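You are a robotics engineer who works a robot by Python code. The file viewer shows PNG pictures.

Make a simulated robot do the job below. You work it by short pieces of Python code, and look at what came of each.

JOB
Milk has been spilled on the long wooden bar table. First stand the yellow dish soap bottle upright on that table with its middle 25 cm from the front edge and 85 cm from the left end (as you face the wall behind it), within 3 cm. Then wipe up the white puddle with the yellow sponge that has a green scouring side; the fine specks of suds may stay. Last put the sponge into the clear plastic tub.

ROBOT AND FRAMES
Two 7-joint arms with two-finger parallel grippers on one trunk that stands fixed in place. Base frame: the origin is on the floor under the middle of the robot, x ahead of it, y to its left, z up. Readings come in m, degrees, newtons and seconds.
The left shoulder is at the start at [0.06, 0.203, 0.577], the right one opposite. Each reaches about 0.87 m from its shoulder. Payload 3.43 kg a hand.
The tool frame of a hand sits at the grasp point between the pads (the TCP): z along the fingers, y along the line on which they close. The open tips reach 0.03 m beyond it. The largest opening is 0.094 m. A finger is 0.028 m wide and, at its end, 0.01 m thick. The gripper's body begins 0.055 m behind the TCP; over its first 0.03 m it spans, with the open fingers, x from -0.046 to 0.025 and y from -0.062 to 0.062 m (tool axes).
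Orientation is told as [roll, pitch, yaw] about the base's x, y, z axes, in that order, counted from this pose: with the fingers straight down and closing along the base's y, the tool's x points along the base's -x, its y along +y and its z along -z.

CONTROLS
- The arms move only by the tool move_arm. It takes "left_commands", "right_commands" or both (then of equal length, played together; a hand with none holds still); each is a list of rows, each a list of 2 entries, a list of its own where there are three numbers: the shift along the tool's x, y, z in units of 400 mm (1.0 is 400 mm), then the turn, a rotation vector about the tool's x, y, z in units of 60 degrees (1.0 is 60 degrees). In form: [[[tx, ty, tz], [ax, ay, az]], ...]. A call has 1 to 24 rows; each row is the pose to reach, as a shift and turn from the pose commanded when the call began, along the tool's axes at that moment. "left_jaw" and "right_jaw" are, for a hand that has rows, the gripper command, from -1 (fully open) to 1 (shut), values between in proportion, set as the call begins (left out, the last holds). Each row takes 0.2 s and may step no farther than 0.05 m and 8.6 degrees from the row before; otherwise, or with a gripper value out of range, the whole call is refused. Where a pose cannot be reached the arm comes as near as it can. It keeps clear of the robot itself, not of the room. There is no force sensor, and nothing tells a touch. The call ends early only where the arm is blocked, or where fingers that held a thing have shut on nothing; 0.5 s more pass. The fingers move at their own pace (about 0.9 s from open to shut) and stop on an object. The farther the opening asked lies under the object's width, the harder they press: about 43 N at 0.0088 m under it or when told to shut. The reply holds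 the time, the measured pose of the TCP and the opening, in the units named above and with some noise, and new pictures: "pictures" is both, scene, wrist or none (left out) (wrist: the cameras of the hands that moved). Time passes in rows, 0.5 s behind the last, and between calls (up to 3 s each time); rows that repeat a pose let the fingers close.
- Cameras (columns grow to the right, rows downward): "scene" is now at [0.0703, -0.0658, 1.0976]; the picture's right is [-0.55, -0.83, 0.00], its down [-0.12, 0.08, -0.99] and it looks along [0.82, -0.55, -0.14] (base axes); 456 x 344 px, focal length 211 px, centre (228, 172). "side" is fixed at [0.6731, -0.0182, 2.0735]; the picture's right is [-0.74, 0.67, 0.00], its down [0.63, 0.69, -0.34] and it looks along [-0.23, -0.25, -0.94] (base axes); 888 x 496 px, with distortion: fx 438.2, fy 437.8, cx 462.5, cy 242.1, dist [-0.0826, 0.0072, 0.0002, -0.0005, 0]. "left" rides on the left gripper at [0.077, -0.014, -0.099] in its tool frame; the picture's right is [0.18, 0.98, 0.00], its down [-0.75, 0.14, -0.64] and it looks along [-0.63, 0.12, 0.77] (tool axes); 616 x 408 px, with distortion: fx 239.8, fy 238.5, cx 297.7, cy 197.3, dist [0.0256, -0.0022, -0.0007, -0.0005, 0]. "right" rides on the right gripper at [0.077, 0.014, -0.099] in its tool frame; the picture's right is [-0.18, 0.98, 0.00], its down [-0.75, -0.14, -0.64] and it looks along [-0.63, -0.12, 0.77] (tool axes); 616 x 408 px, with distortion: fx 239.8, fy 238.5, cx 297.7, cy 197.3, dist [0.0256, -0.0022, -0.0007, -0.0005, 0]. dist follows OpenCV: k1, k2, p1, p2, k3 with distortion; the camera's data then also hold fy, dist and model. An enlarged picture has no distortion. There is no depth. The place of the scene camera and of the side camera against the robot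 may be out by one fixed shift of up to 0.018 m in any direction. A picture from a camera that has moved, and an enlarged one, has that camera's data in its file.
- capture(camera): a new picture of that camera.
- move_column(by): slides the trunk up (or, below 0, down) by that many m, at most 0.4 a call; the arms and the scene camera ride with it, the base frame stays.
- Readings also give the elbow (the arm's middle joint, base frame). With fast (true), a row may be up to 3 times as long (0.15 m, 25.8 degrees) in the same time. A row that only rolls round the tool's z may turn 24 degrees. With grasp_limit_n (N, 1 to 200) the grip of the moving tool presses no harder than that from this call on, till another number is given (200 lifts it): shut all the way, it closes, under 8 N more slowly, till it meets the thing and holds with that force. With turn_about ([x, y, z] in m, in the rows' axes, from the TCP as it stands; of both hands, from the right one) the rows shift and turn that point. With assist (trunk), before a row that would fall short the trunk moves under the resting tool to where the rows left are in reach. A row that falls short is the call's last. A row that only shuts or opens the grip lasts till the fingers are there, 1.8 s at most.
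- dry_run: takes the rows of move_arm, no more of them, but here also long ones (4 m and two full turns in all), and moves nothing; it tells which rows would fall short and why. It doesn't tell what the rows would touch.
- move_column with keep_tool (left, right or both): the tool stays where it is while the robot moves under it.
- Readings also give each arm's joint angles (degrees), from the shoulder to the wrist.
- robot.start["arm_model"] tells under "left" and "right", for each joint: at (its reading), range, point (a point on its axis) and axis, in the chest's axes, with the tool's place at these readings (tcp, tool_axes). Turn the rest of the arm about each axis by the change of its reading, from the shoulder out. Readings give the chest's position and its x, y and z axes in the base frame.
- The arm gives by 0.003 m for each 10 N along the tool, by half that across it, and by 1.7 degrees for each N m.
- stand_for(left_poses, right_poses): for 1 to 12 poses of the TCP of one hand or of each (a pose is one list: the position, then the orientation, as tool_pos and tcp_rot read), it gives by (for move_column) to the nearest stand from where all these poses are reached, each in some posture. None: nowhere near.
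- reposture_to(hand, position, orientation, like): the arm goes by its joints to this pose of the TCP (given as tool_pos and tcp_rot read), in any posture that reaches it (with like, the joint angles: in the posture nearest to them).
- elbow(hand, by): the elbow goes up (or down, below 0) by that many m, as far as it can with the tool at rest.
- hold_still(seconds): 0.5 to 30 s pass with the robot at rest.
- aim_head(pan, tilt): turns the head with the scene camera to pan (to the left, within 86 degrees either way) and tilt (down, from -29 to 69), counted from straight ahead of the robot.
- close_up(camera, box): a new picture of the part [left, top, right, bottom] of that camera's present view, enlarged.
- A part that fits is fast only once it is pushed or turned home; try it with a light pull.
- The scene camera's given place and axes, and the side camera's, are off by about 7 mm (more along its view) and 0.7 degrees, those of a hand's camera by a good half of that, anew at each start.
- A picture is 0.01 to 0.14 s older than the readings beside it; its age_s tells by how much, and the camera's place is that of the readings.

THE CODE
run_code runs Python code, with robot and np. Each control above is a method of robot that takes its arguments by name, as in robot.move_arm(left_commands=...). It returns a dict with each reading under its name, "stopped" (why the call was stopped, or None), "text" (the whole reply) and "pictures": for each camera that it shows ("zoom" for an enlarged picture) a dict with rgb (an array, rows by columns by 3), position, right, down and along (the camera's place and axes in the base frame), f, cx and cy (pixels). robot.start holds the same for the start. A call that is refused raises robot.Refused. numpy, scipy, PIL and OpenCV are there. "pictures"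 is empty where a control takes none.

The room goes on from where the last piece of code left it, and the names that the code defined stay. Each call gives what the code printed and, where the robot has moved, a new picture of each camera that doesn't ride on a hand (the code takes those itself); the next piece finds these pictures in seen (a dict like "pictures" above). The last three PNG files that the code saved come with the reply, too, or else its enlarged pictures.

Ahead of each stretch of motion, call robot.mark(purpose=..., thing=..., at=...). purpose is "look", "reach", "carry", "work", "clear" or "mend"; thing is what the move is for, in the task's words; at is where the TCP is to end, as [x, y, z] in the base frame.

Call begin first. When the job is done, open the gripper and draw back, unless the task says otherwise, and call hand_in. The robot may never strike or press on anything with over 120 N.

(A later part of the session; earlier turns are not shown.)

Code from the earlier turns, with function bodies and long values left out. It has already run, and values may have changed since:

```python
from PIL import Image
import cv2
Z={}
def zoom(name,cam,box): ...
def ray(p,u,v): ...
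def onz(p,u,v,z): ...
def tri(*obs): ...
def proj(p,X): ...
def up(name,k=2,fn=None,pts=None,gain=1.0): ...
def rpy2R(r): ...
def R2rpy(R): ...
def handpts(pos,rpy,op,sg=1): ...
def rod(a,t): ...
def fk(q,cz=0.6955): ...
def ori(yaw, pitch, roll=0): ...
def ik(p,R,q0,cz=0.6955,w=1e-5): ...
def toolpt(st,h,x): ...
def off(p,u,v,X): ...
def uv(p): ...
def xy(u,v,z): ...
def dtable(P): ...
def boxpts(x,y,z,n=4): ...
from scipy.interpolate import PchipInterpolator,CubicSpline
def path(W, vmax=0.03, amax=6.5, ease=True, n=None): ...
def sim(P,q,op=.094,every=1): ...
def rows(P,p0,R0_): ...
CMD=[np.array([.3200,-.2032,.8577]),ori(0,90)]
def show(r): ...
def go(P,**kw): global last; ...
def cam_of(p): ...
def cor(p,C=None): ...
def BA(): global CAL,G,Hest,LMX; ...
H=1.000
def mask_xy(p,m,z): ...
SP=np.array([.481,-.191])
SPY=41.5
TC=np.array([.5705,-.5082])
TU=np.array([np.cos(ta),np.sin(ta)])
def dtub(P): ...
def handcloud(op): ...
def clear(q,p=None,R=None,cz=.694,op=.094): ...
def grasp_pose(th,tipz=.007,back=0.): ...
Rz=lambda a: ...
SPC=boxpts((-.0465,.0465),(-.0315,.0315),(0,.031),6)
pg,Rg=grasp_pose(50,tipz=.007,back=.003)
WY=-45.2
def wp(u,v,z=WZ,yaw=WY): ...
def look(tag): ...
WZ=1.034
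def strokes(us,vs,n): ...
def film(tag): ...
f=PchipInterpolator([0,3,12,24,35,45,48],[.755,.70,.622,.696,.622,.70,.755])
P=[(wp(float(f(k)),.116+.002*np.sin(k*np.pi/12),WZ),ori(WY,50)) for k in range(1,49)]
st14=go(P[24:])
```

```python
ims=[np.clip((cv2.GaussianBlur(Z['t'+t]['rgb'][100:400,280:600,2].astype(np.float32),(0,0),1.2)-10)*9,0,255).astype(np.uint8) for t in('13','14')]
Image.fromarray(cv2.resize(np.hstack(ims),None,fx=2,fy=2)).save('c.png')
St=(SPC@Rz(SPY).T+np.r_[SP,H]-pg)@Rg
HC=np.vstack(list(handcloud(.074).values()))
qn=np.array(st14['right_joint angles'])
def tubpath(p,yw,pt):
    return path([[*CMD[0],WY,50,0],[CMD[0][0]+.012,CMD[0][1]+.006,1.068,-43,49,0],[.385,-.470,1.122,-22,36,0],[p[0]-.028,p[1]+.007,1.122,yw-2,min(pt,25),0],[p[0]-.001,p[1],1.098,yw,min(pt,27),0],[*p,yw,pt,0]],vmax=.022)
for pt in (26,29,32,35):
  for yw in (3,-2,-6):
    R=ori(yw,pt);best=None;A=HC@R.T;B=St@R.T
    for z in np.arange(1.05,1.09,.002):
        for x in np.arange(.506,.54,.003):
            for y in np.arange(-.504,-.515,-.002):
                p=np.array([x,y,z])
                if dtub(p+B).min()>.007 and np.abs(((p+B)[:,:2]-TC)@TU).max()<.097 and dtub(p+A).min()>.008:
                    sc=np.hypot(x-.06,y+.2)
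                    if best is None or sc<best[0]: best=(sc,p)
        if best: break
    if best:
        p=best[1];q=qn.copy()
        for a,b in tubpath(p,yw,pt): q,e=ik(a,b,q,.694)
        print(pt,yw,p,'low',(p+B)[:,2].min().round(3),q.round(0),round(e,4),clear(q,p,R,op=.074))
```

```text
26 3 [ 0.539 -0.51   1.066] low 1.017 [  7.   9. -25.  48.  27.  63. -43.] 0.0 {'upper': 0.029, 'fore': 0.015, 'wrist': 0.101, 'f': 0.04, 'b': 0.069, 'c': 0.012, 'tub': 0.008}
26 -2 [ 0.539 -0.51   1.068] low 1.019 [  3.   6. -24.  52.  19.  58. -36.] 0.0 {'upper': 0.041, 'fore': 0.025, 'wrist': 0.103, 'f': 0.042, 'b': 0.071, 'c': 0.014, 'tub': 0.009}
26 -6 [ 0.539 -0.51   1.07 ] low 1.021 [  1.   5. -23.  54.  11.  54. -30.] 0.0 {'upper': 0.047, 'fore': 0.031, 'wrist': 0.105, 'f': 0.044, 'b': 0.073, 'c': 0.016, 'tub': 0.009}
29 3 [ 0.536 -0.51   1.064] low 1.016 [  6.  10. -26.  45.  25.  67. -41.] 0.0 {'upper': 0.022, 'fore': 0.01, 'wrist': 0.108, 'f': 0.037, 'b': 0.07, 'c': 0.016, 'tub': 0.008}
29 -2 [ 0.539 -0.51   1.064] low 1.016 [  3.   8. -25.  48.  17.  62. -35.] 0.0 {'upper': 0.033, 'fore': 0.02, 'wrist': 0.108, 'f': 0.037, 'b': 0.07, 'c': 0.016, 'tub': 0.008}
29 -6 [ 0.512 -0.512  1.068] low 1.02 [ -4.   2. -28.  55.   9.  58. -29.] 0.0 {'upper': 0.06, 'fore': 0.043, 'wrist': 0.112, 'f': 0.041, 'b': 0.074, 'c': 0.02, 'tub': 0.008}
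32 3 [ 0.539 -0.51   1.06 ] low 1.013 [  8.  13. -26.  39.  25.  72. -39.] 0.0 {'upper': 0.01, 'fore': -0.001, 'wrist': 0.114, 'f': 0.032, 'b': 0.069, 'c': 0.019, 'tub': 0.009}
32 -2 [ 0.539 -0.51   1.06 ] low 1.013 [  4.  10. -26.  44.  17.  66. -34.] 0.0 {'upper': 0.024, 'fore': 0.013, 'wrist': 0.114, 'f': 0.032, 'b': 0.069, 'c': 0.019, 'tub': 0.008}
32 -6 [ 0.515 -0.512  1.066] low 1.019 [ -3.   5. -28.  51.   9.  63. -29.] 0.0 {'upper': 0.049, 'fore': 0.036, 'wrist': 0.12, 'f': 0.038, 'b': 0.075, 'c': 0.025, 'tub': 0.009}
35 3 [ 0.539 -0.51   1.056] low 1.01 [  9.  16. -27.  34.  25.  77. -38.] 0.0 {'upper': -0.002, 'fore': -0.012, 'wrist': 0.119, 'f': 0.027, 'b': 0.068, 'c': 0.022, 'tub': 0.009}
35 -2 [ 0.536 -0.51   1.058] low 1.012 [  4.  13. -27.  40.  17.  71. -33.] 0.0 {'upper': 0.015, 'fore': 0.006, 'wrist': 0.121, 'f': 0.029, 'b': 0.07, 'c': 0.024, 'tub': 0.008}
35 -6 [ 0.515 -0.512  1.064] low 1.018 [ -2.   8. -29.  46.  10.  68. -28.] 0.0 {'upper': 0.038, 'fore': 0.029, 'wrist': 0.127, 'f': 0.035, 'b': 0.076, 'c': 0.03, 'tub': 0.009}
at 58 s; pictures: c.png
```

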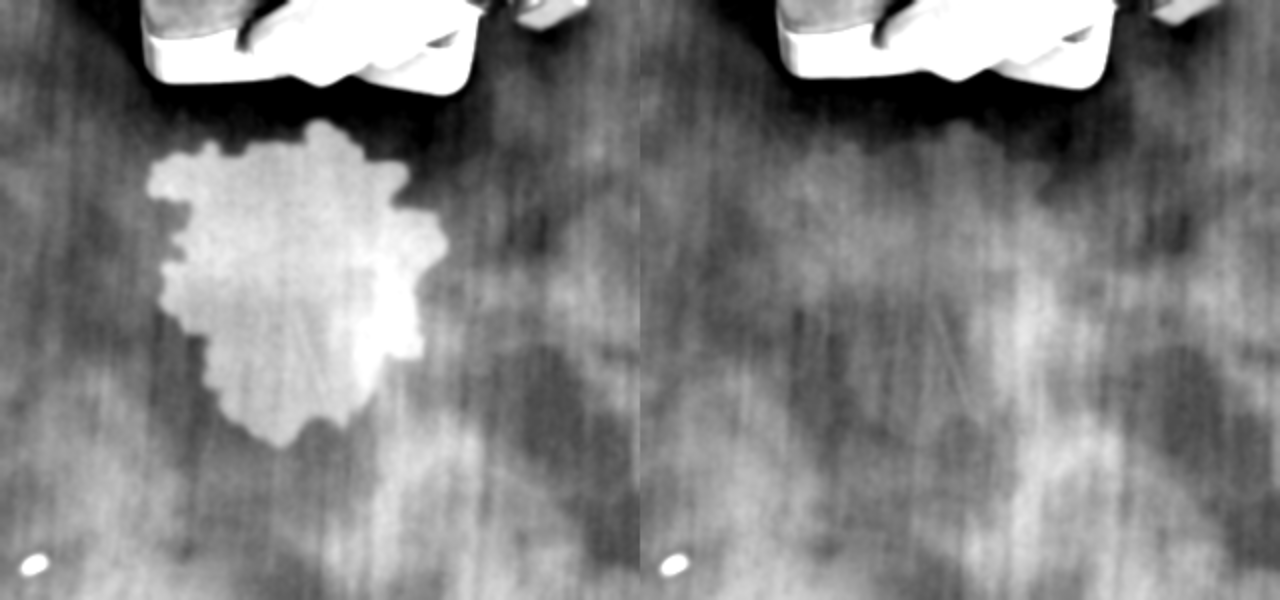

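```python
f=PchipInterpolator([0,3,19,21],[.755,.708,.612,.59])
PW=[(wp(float(f(k)),.116,WZ),ori(WY,50)) for k in range(1,22)]
e0=PW[-1][0];PT=np.array([.516,-.512,1.066])
PC=path([[*e0,WY,50,0],[e0[0]+.004,e0[1]-.008,1.075,-41,46,0],[.425,-.442,1.120,-24,34,0],[.492,-.502,1.121,-9,26,0],[.514,-.5118,1.098,-6,28,0],[*PT,-6,33,0]],vmax=.02)
q=qn.copy()
for a,b in PW: q,e=ik(a,b,q,.694)
for a,b in PC:
    q,e=ik(a,b,q,.694);B=a+St@b.T;print(a.round(3),q.round(0),round(e,4),clear(q,a,b,op=.05),'sponge',dtub(B).min().round(3),B[:,2].min().round(3))
print(clear(q,a,b,op=.074))
```

```text
[ 0.38  -0.368  1.04 ] [ -2. -12.  16.  80. -50.  91.  47.] 0.0 {'upper': 0.135, 'fore': 0.123, 'wrist': 0.144, 'f': 0.009, 'b': 0.067, 'c': 0.053, 'tub': 0.096} sponge 0.064 1.001
[ 0.381 -0.37   1.053] [ -2. -11.  17.  77. -51.  92.  45.] 0.0 {'upper': 0.132, 'fore': 0.126, 'wrist': 0.154, 'f': 0.022, 'b': 0.079, 'c': 0.06, 'tub': 0.091} sponge 0.058 1.014
[ 0.383 -0.375  1.072] [ -3. -11.  17.  73. -51.  91.  41.] 0.0 {'upper': 0.129, 'fore': 0.127, 'wrist': 0.168, 'f': 0.041, 'b': 0.095, 'c': 0.07, 'tub': 0.082} sponge 0.05 1.031
[ 0.389 -0.385  1.088] [ -3. -10.  16.  70. -51.  89.  36.] 0.0 {'upper': 0.128, 'fore': 0.126, 'wrist': 0.176, 'f': 0.057, 'b': 0.109, 'c': 0.076, 'tub': 0.072} sponge 0.037 1.046
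[ 0.396 -0.398  1.1  ] [ -3. -10.  13.  68. -49.  85.  31.] 0.0 {'upper': 0.126, 'fore': 0.124, 'wrist': 0.181, 'f': 0.07, 'b': 0.118, 'c': 0.08, 'tub': 0.062} sponge 0.022 1.057
[ 0.405 -0.412  1.11 ] [ -3. -10.  10.  65. -47.  81.  25.] 0.0 {'upper': 0.123, 'fore': 0.12, 'wrist': 0.183, 'f': 0.08, 'b': 0.126, 'c': 0.084, 'tub': 0.056} sponge 0.019 1.065
[ 0.414 -0.428  1.117] [ -3. -10.   7.  63. -43.  76.  19.] 0.0 {'upper': 0.12, 'fore': 0.115, 'wrist': 0.183, 'f': 0.088, 'b': 0.13, 'c': 0.086, 'tub': 0.048} sponge 0.024 1.071
[ 0.426 -0.443  1.12 ] [ -3.  -9.   2.  62. -37.  72.  12.] 0.0 {'upper': 0.115, 'fore': 0.109, 'wrist': 0.179, 'f': 0.092, 'b': 0.131, 'c': 0.083, 'tub': 0.038} sponge 0.024 1.073
[ 0.439 -0.458  1.12 ] [ -3.  -8.  -2.  61. -31.  67.   5.] 0.0 {'upper': 0.11, 'fore': 0.101, 'wrist': 0.173, 'f': 0.093, 'b': 0.129, 'c': 0.078, 'tub': 0.029} sponge 0.02 1.073
[ 0.453 -0.471  1.121] [ -3.  -7.  -7.  59. -23.  63.  -2.] 0.0 {'upper': 0.102, 'fore': 0.091, 'wrist': 0.166, 'f': 0.094, 'b': 0.127, 'c': 0.074, 'tub': 0.028} sponge 0.014 1.072
[ 0.467 -0.484  1.121] [ -2.  -4. -11.  56. -14.  61. -10.] 0.0 {'upper': 0.091, 'fore': 0.08, 'wrist': 0.161, 'f': 0.095, 'b': 0.125, 'c': 0.07, 'tub': 0.03} sponge 0.008 1.072
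[ 0.483 -0.496  1.121] [  0.  -1. -14.  51.  -5.  61. -18.] 0.0 {'upper': 0.075, 'fore': 0.066, 'wrist': 0.157, 'f': 0.095, 'b': 0.124, 'c': 0.067, 'tub': 0.035} sponge 0.006 1.072
[ 0.499 -0.506  1.118] [  5.   4. -16.  45.   4.  63. -24.] 0.0 {'upper': 0.053, 'fore': 0.047, 'wrist': 0.154, 'f': 0.092, 'b': 0.121, 'c': 0.064, 'tub': 0.039} sponge 0.013 1.069
[ 0.512 -0.511  1.104] [  7.   6. -16.  43.   8.  65. -27.] 0.0 {'upper': 0.041, 'fore': 0.034, 'wrist': 0.144, 'f': 0.078, 'b': 0.108, 'c': 0.053, 'tub': 0.029} sponge 0.019 1.056
[ 0.515 -0.512  1.086] [  7.   6. -16.  46.   8.  64. -27.] 0.0 {'upper': 0.042, 'fore': 0.033, 'wrist': 0.132, 'f': 0.058, 'b': 0.092, 'c': 0.039, 'tub': 0.023} sponge 0.015 1.037
[ 0.516 -0.512  1.073] [  7.   6. -17.  48.   7.  64. -27.] 0.0 {'upper': 0.043, 'fore': 0.032, 'wrist': 0.126, 'f': 0.045, 'b': 0.081, 'c': 0.031, 'tub': 0.015} sponge 0.014 1.025
[ 0.516 -0.512  1.066] [  7.   6. -17.  49.   7.  65. -27.] 0.0 {'upper': 0.043, 'fore': 0.031, 'wrist': 0.123, 'f': 0.038, 'b': 0.076, 'c': 0.027, 'tub': 0.01} sponge 0.013 1.019
{'upper': 0.043, 'fore': 0.031, 'wrist': 0.123, 'f': 0.038, 'b': 0.076, 'c': 0.027, 'tub': 0.009}
at 58 s; pictures: none, as the robot has not moved
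```

```python
robot.mark(purpose='work',thing='wipe the white puddle with the yellow sponge',at=e0.tolist())
go(PW)
PC=path([[*e0,WY,50,0],[e0[0]+.004,e0[1]-.008,1.078,-41,46,0],[.425,-.442,1.128,-24,34,0],[.492,-.502,1.131,-9,24,0],[.514,-.5118,1.102,-6,27,0],[*PT,-6,33,0]],vmax=.019)
robot.mark(purpose='carry',thing='yellow sponge into the clear plastic tub',at=PT.tolist())
st15=go(PC)
def look2(tag):
    Z['r'+tag]=robot.capture(camera='right')['pictures']['right'];up('r'+tag,1.5,gain=1.2)
    zoom('s'+tag,'scene',[215,140,345,240]);up('s'+tag,2);zoom('t'+tag,'side',[300,155,480,270]);up('t'+tag,1.5,gain=1.2)
look2('15')
```

```text
{'stopped': None, 'time': 62.5, 'right_tool_pos': [0.3781, -0.37, 1.0362], 'right_tcp_rot': [-0.2, -40.0, -45.4], 'right_opening': 0.0497, 'right_joint angles': [-0.5, -12.4, 17.2, 79.9, -49.5, 91.3, 47.2], 'right_elbow': [0.0198, -0.3111, 1.021], 'chest position': [0.0004, 0.0009, 0.6933]}
 err mm [-1.9 -2.   2.2] deg [-0.11  0.11 -0.33] {'upper': 0.138, 'fore': 0.124, 'wrist': 0.142, 'f': 0.004, 'b': 0.063, 'c': 0.05, 'tub': 0.097}
{'stopped': None, 'time': 66.7, 'right_tool_pos': [0.516, -0.5115, 1.0655], 'right_tcp_rot': [0.5, -57.2, -6.4], 'right_opening': 0.0499, 'right_joint angles': [7.3, 5.4, -16.2, 48.5, 6.3, 64.9, -26.6], 'right_elbow': [0.1247, -0.3357, 1.0043], 'chest position': [0.001, 0.0007, 0.6933]}
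 err mm [ 0.   0.5 -0.5] deg [ 0.25 -0.23  0.02] {'upper': 0.044, 'fore': 0.033, 'wrist': 0.125, 'f': 0.037, 'b': 0.075, 'c': 0.026, 'tub': 0.009}
at 67 s; pictures: scene, side, r15.png, s15.png, t15.png
```

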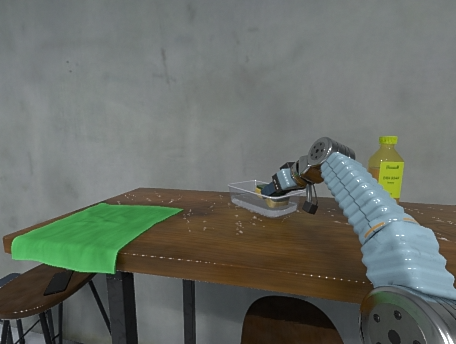

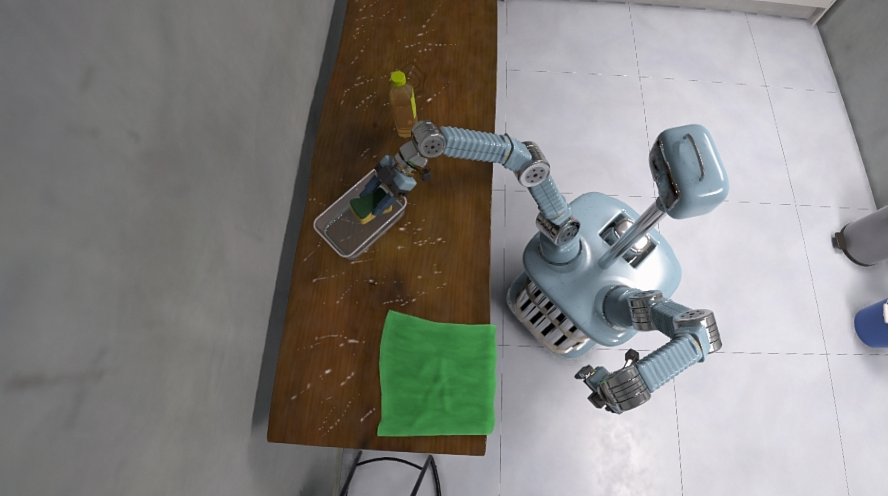

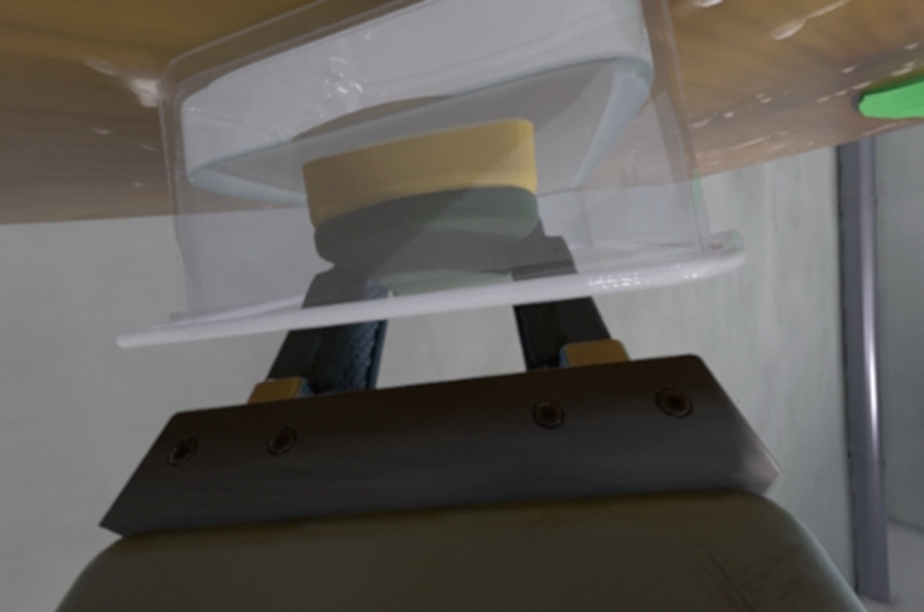

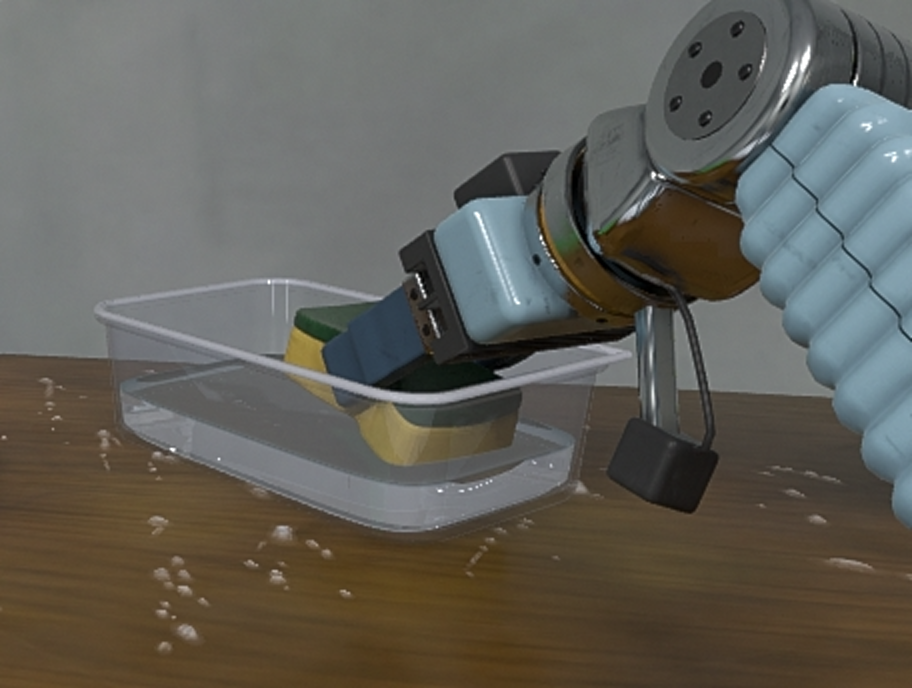

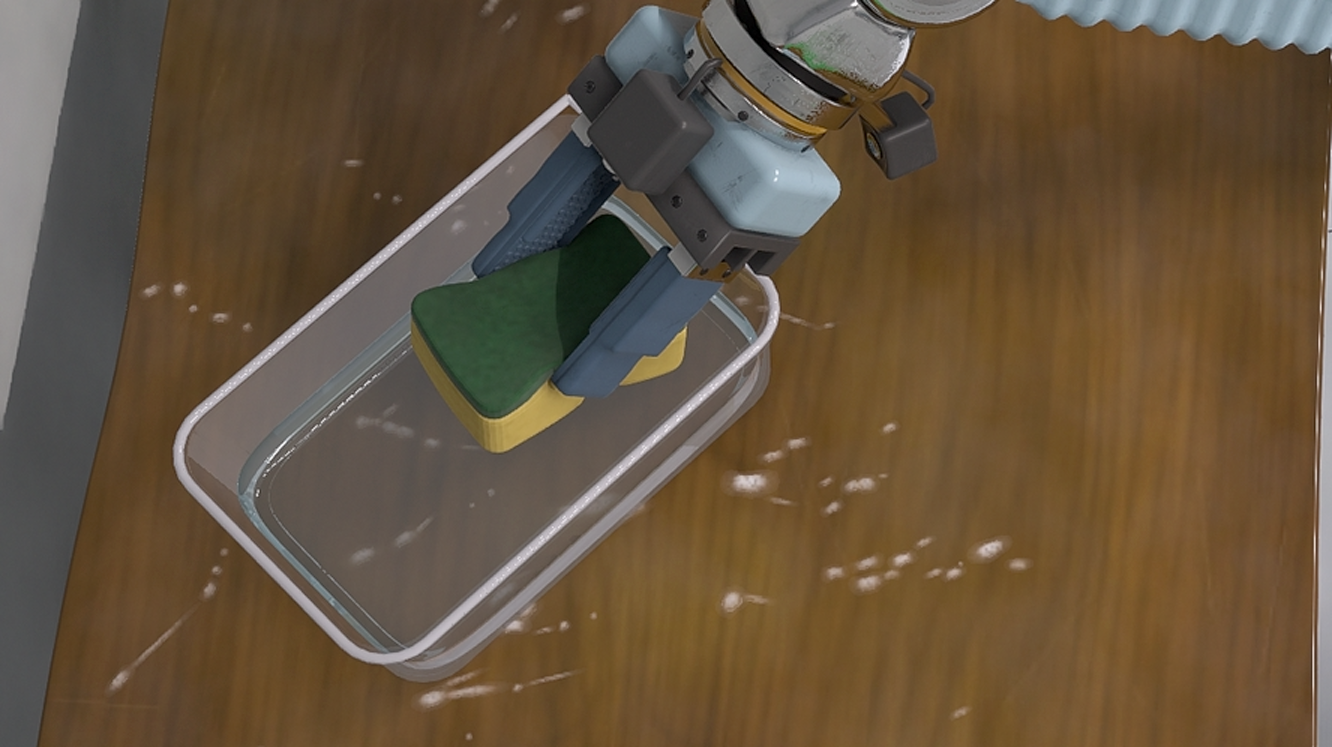

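```python
zoom('t15b','side',[400,130,510,245]);up('t15b',1.5,gain=1.3)
Image.fromarray(np.clip((cv2.GaussianBlur(Z['t15b']['rgb'][...,2].astype(np.float32),(0,0),1.2)-10)*8,0,255).astype(np.uint8)).save('c.png')
```

```text
at 67 s; pictures: t15b.png, c.png
```

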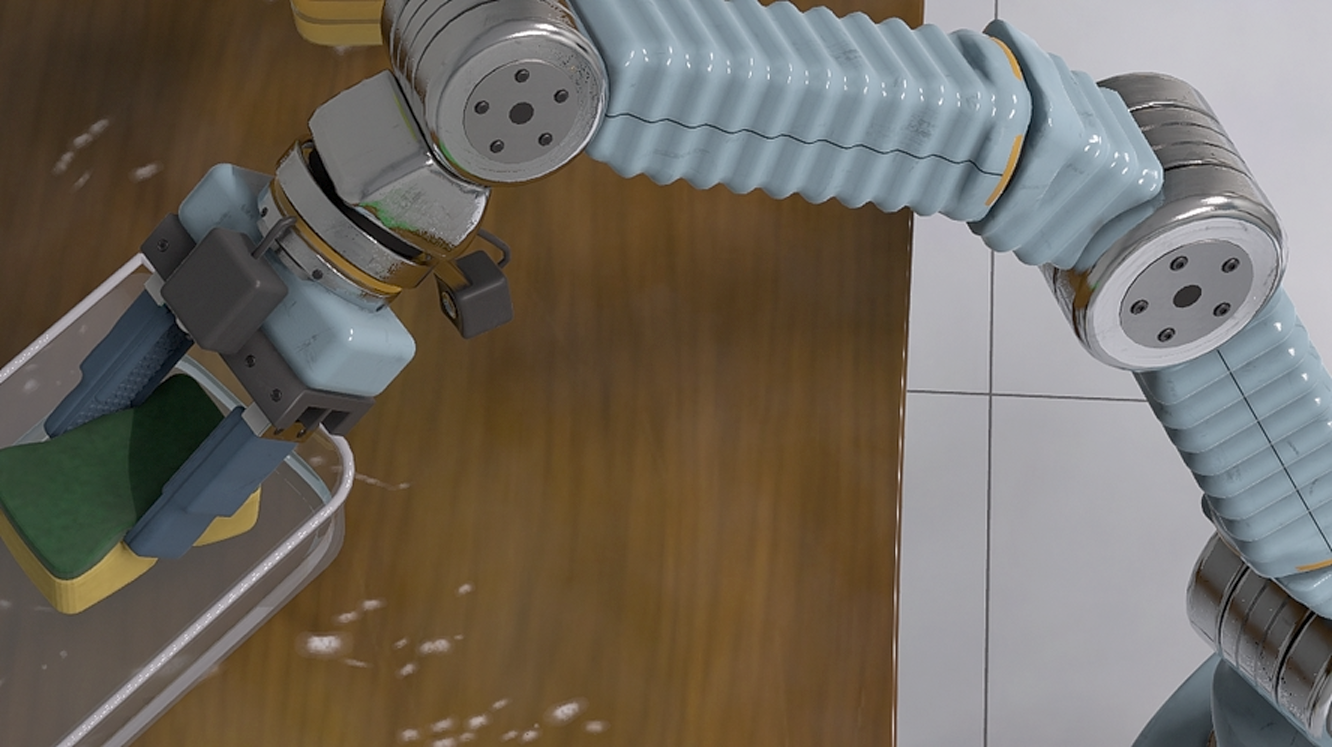

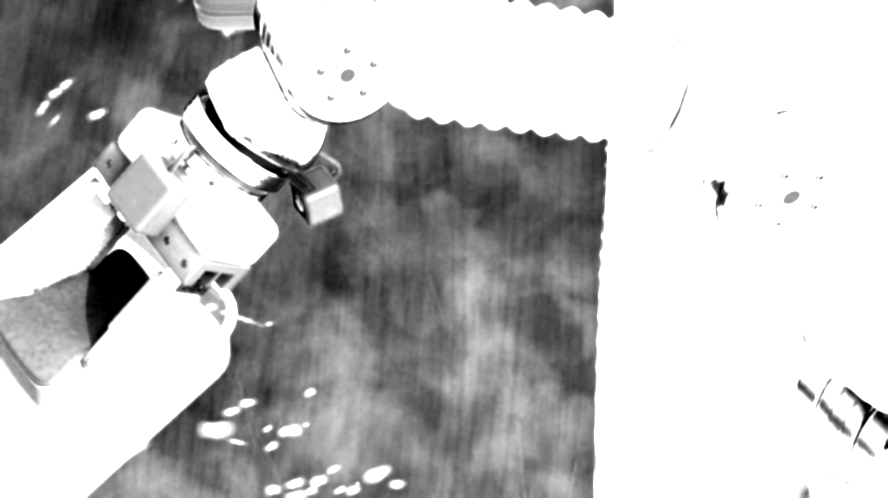

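```python
END=np.array([.345,-.385,1.15])
robot.mark(purpose='clear',thing='yellow sponge in the clear plastic tub',at=END.tolist())
st16=go([(CMD[0],CMD[1])],right_jaw=1-2*.077/.094)
look2('16')
PA=path([[*PT,-6,33,0],[.508,-.510,1.092,-6,29,0],[.492,-.503,1.116,-7,27,0]],vmax=.03)
PZ=path([[.492,-.503,1.116,-7,27,0],[.44,-.465,1.138,-11,30,0],[*END,-20,36,0]],vmax=.03)
q=sim(PA,np.array(st16['right_joint angles']),op=.078);q=sim(PZ,q)
```

```text
{'stopped': None, 'time': 67.2, 'right_tool_pos': [0.5156, -0.5112, 1.0658], 'right_tcp_rot': [0.5, -57.1, -6.5], 'right_opening': 0.0768, 'right_joint angles': [7.2, 5.4, -16.2, 48.4, 6.2, 65.1, -26.6], 'right_elbow': [0.1265, -0.336, 1.0058], 'chest position': [0.001, 0.0007, 0.6933]}
 err mm [-0.4  0.8 -0.2] deg [ 0.26 -0.13 -0.08] {'upper': 0.044, 'fore': 0.033, 'wrist': 0.126, 'f': 0.038, 'b': 0.075, 'c': 0.027, 'tub': 0.008}
0 [ 0.514 -0.512  1.075] [  7.   5. -16.  49.   7.  64. -27.] 0.0 {'upper': 0.046, 'fore': 0.034, 'wrist': 0.126, 'f': 0.046, 'b': 0.082, 'c': 0.031, 'tub': 0.008}
1 [ 0.507 -0.51   1.093] [  7.   4. -16.  48.   7.  63. -27.] 0.0 {'upper': 0.049, 'fore': 0.04, 'wrist': 0.136, 'f': 0.065, 'b': 0.097, 'c': 0.044, 'tub': 0.013}
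2 [ 0.498 -0.506  1.109] [  6.   3. -15.  47.   6.  64. -26.] 0.0 {'upper': 0.056, 'fore': 0.048, 'wrist': 0.147, 'f': 0.081, 'b': 0.112, 'c': 0.056, 'tub': 0.021}
3 [ 0.492 -0.503  1.116] [  5.   2. -15.  47.   4.  64. -24.] 0.0 {'upper': 0.059, 'fore': 0.052, 'wrist': 0.153, 'f': 0.088, 'b': 0.118, 'c': 0.062, 'tub': 0.025}
0 [ 0.485 -0.498  1.12 ] [  4.   1. -14.  48.   1.  64. -23.] 0.0 {'upper': 0.065, 'fore': 0.058, 'wrist': 0.157, 'f': 0.092, 'b': 0.122, 'c': 0.067, 'tub': 0.026}
1 [ 0.471 -0.488  1.127] [  3.  -1. -12.  49.  -4.  66. -19.] 0.0 {'upper': 0.075, 'fore': 0.069, 'wrist': 0.167, 'f': 0.099, 'b': 0.13, 'c': 0.076, 'tub': 0.033}
2 [ 0.45  -0.473  1.135] [  1.  -4.  -8.  51. -11.  68. -13.] 0.0 {'upper': 0.09, 'fore': 0.085, 'wrist': 0.179, 'f': 0.107, 'b': 0.14, 'c': 0.087, 'tub': 0.041}
3 [ 0.429 -0.456  1.14 ] [  1.  -7.  -3.  54. -18.  70.  -8.] 0.0 {'upper': 0.106, 'fore': 0.101, 'wrist': 0.188, 'f': 0.111, 'b': 0.146, 'c': 0.095, 'tub': 0.052}
4 [ 0.407 -0.439  1.144] [  1. -10.   2.  57. -24.  73.  -2.] 0.0 {'upper': 0.121, 'fore': 0.117, 'wrist': 0.196, 'f': 0.115, 'b': 0.151, 'c': 0.102, 'tub': 0.068}
5 [ 0.386 -0.421  1.147] [  1. -13.   7.  59. -29.  76.   3.] 0.0 {'upper': 0.134, 'fore': 0.132, 'wrist': 0.203, 'f': 0.118, 'b': 0.156, 'c': 0.108, 'tub': 0.086}
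6 [ 0.366 -0.403  1.149] [  2. -15.  12.  61. -32.  80.   7.] 0.0 {'upper': 0.147, 'fore': 0.146, 'wrist': 0.211, 'f': 0.119, 'b': 0.159, 'c': 0.113, 'tub': 0.107}
7 [ 0.352 -0.391  1.15 ] [  3. -16.  15.  62. -34.  82.  10.] 0.0 {'upper': 0.155, 'fore': 0.156, 'wrist': 0.217, 'f': 0.12, 'b': 0.161, 'c': 0.117, 'tub': 0.121}
8 [ 0.345 -0.385  1.15 ] [  4. -17.  17.  63. -35.  83.  12.] 0.0 {'upper': 0.159, 'fore': 0.16, 'wrist': 0.221, 'f': 0.12, 'b': 0.161, 'c': 0.12, 'tub': 0.128}
at 68 s; pictures: scene, side, r16.png, s16.png, t16.png
```

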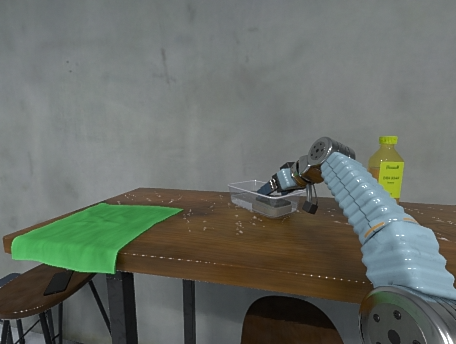

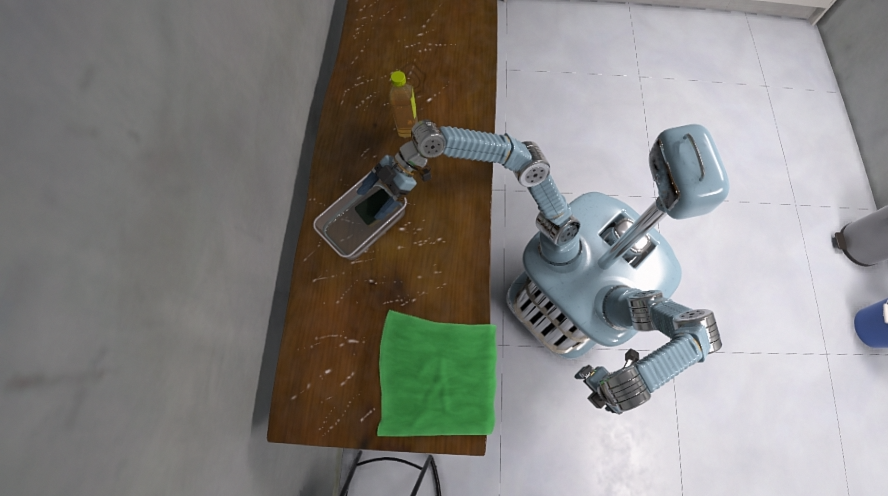

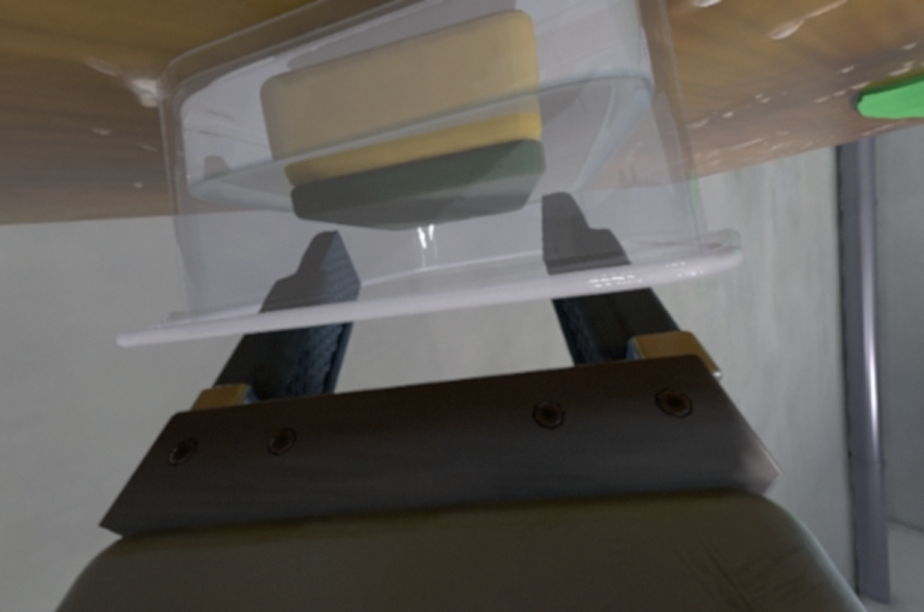

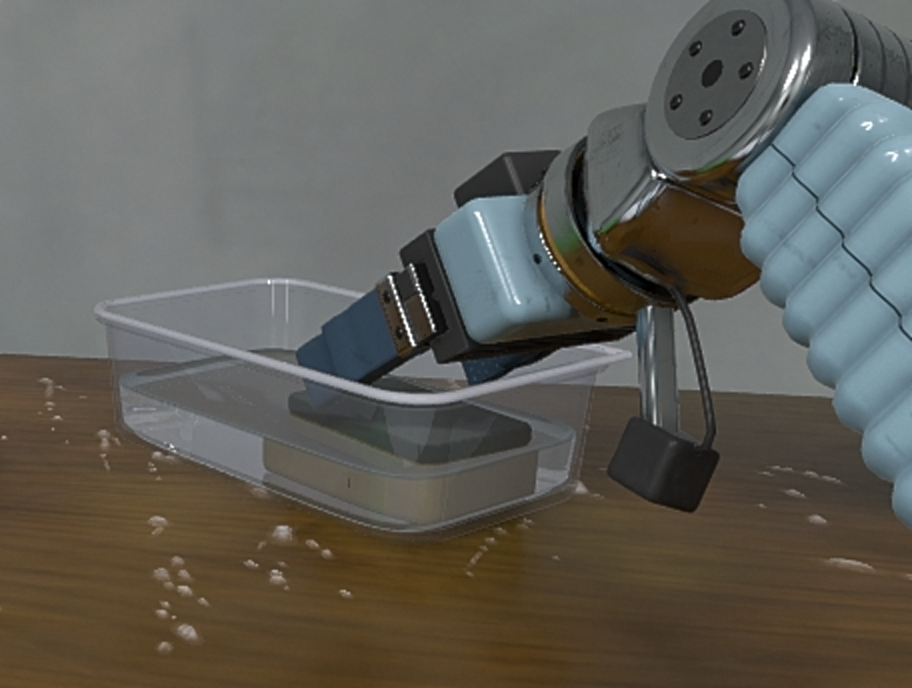

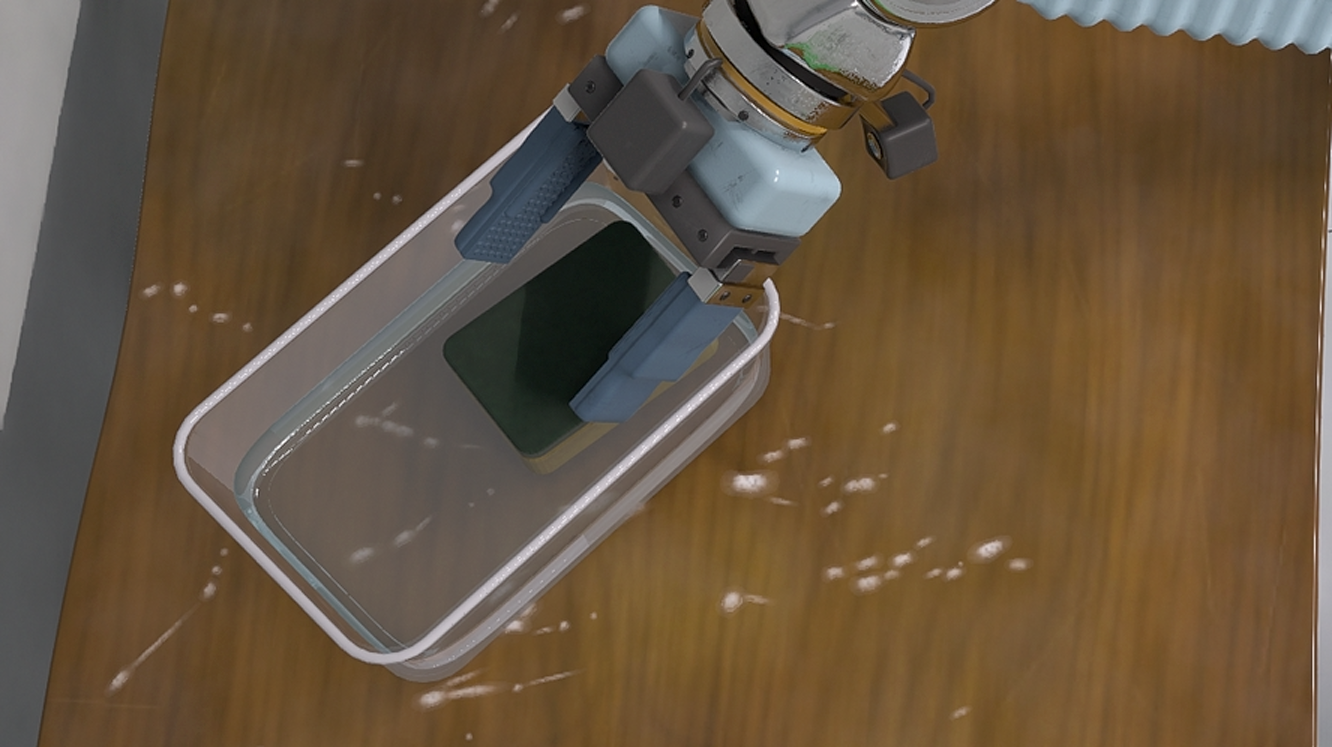

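```python
END=np.array([.39,-.31,1.15])
PZ=path([[.492,-.503,1.116,-7,27,0],[.455,-.45,1.14,-7,30,0],[*END,-7,38,0]],vmax=.032)
q=sim(PZ,sim(PA[-1:],np.array(st16['right_joint angles'])),every=3)
robot.mark(purpose='clear',thing='yellow sponge in the clear plastic tub',at=END.tolist())
go(PA);st17=go(PZ,right_jaw=-1)
zoom('t17','side',[290,55,520,275]);up('t17',1.5,gain=1.2)
zoom('t17c','side',[360,55,480,145]);zoom('s17','scene',[360,110,456,250])
def capc(p):
    im=p['rgb'].astype(int);m=((im[...,1]>im[...,0])&(im[...,1]>im[...,2]+50)&(im[...,1]>70)).astype(np.uint8)
    n_,lab,stt,cen=cv2.connectedComponentsWithStats(cv2.morphologyEx(m,cv2.MORPH_OPEN,np.ones((5,5))));i=min([i for i in range(1,n_) if stt[i,4]>200],key=lambda i:cen[i,1]);return cen[i]
X,e=tri((cor(Z['t17c']),*capc(Z['t17c'])),(cor(Z['s17']),*capc(Z['s17'])));print(X,e,uv(X))
print(uv(onz(cor(Z['t17c']),*capc(Z['t17c']),1.216)))
up('t17c',1);zoom('t17b','side',[400,130,510,245]);up('t17b',1.5,gain=1.3)
```

```text
0 [ 0.492 -0.503  1.116] [  5.   2. -15.  47.   4.  64. -24.] 0.0 {'upper': 0.059, 'fore': 0.052, 'wrist': 0.153, 'f': 0.088, 'b': 0.118, 'c': 0.062, 'tub': 0.023}
0 [ 0.487 -0.496  1.12 ] [  4.   2. -14.  47.   2.  65. -23.] 0.0 {'upper': 0.064, 'fore': 0.057, 'wrist': 0.158, 'f': 0.092, 'b': 0.122, 'c': 0.067, 'tub': 0.026}
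3 [ 0.448 -0.437  1.142] [ -2.  -5.  -4.  51. -15.  71. -11.] 0.0 {'upper': 0.094, 'fore': 0.092, 'wrist': 0.19, 'f': 0.113, 'b': 0.148, 'c': 0.096, 'tub': 0.047}
6 [ 0.41  -0.362  1.149] [ -5.  -9.  10.  57. -29.  79.   3.] 0.0 {'upper': 0.119, 'fore': 0.121, 'wrist': 0.21, 'f': 0.118, 'b': 0.159, 'c': 0.113, 'tub': 0.076}
9 [ 0.39 -0.31  1.15] [ -7.  -9.  19.  59. -36.  86.  12.] 0.0 {'upper': 0.124, 'fore': 0.132, 'wrist': 0.226, 'f': 0.119, 'b': 0.163, 'c': 0.126, 'tub': 0.118}
{'stopped': None, 'time': 69.2, 'right_tool_pos': [0.4917, -0.503, 1.1175], 'right_tcp_rot': [0.3, -63.2, -7.3], 'right_opening': 0.0768, 'right_joint angles': [5.3, 2.7, -14.8, 45.1, 4.5, 65.0, -24.3], 'right_elbow': [0.1117, -0.333, 1.009], 'chest position': [0.0009, 0.0007, 0.6933]}
 err mm [-0.3  0.   1.5] deg [ 0.11 -0.22 -0.03] {'upper': 0.058, 'fore': 0.052, 'wrist': 0.157, 'f': 0.091, 'b': 0.121, 'c': 0.065, 'tub': 0.028}
{'stopped': None, 'time': 71.5, 'right_tool_pos': [0.3874, -0.3109, 1.152], 'right_tcp_rot': [0.1, -52.2, -7.2], 'right_opening': 0.0934, 'right_joint angles': [-10.9, -9.0, 17.2, 57.7, -37.5, 87.4, 12.4], 'right_elbow': [0.0396, -0.3165, 1.0228], 'chest position': [0.0007, 0.001, 0.6933]}
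 err mm [-2.6 -0.9  2. ] deg [ 0.04 -0.21 -0.12] {'upper': 0.122, 'fore': 0.13, 'wrist': 0.231, 'f': 0.122, 'b': 0.167, 'c': 0.13, 'tub': 0.121}
[ 0.2857 -0.7112  1.0962] [0.0411, 0.0411] [0.8987 0.2802]
[0.8501 0.2498]
at 72 s; pictures: scene, side, t17.png, t17c.png, t17b.png
```

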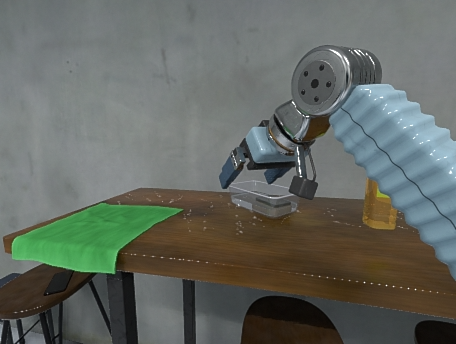

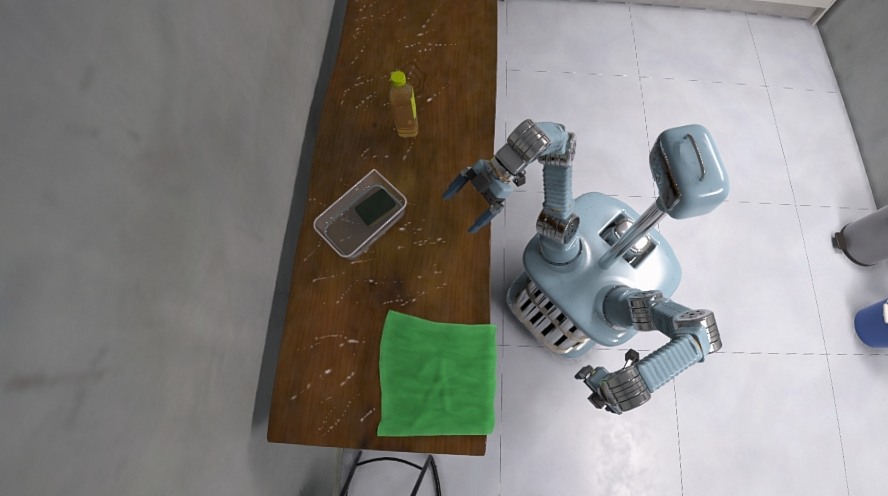

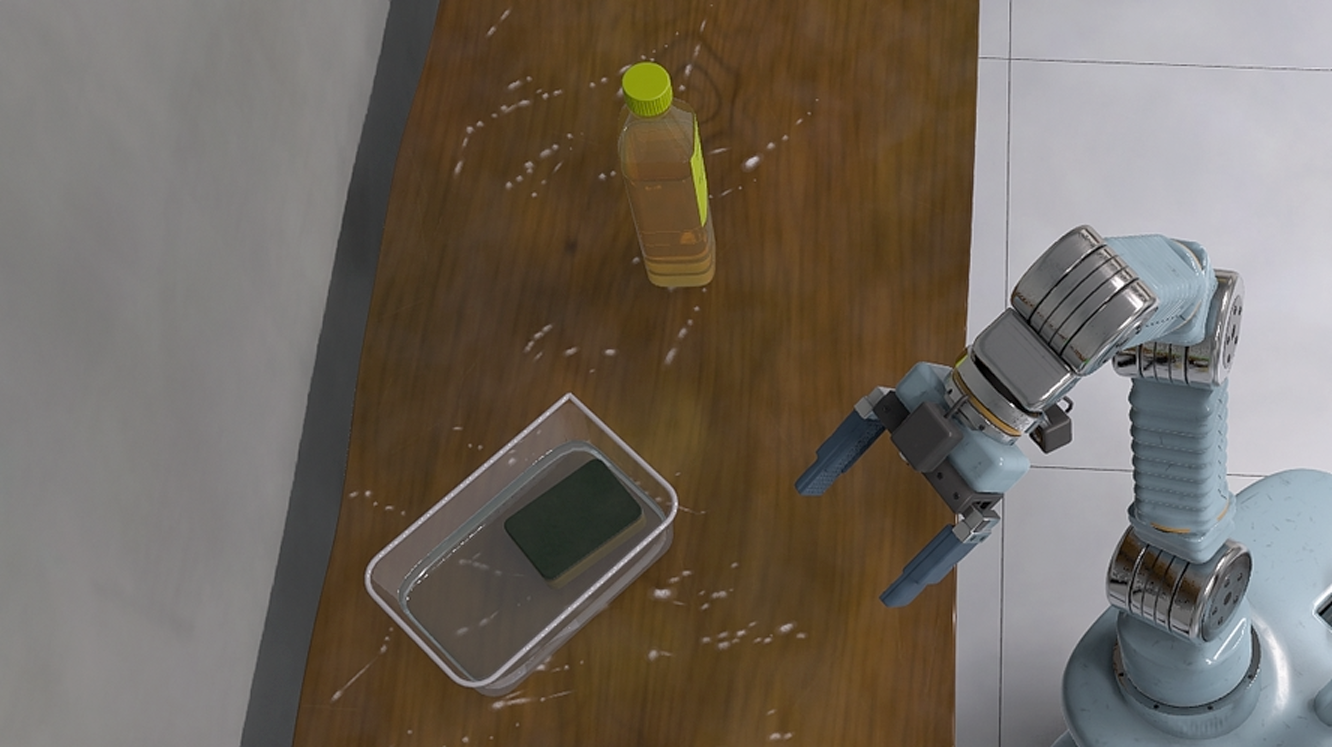

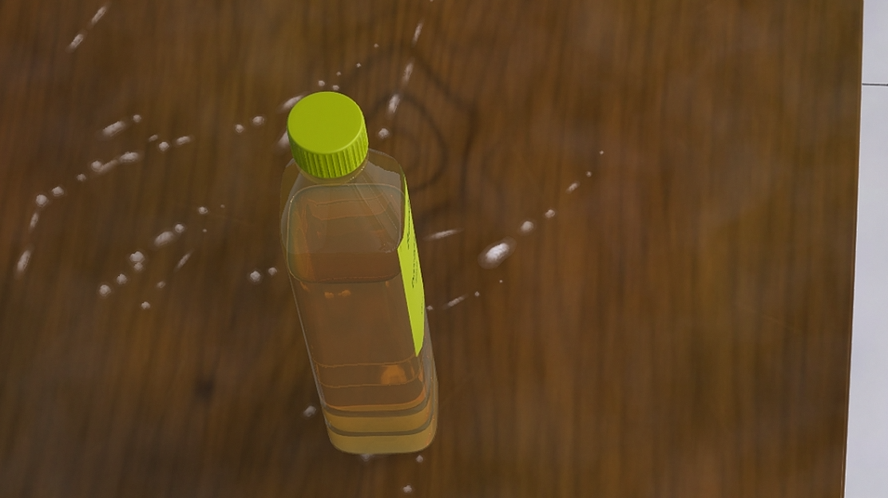

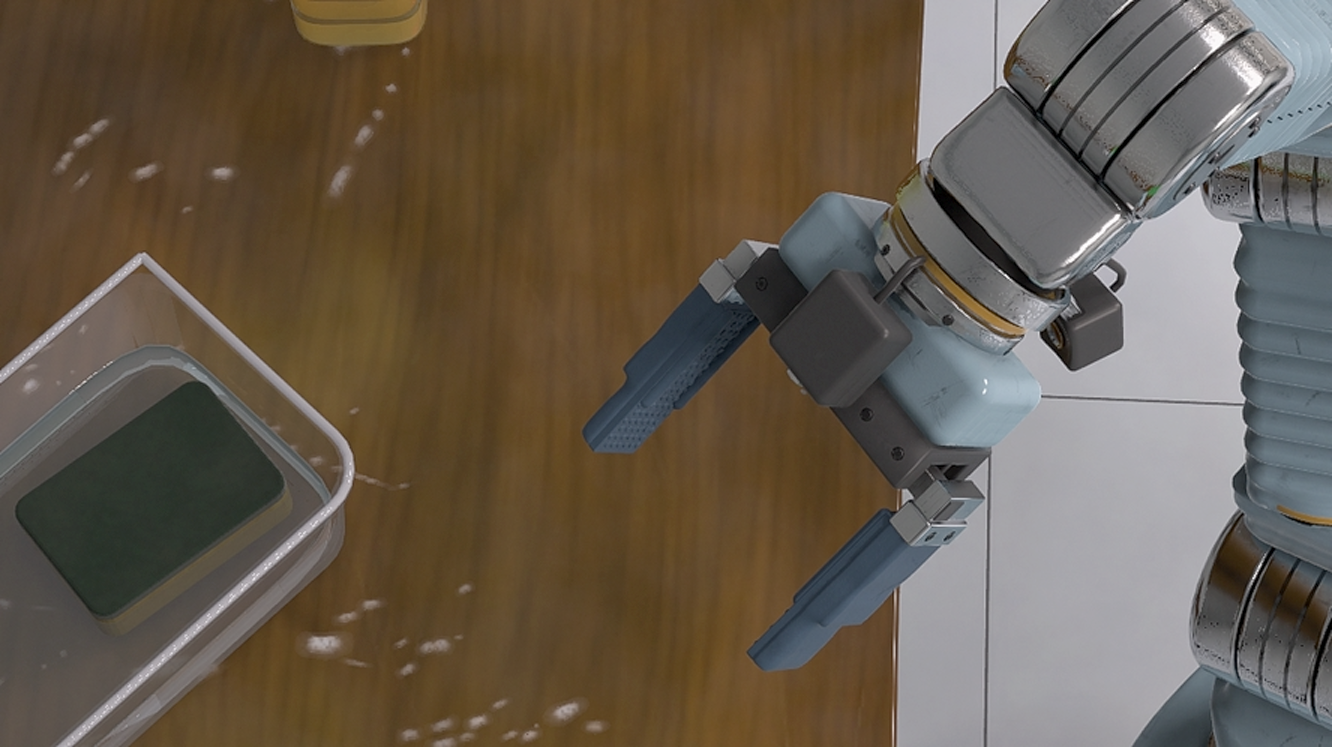

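Request:
hand_in()

```text
Handed in.
```

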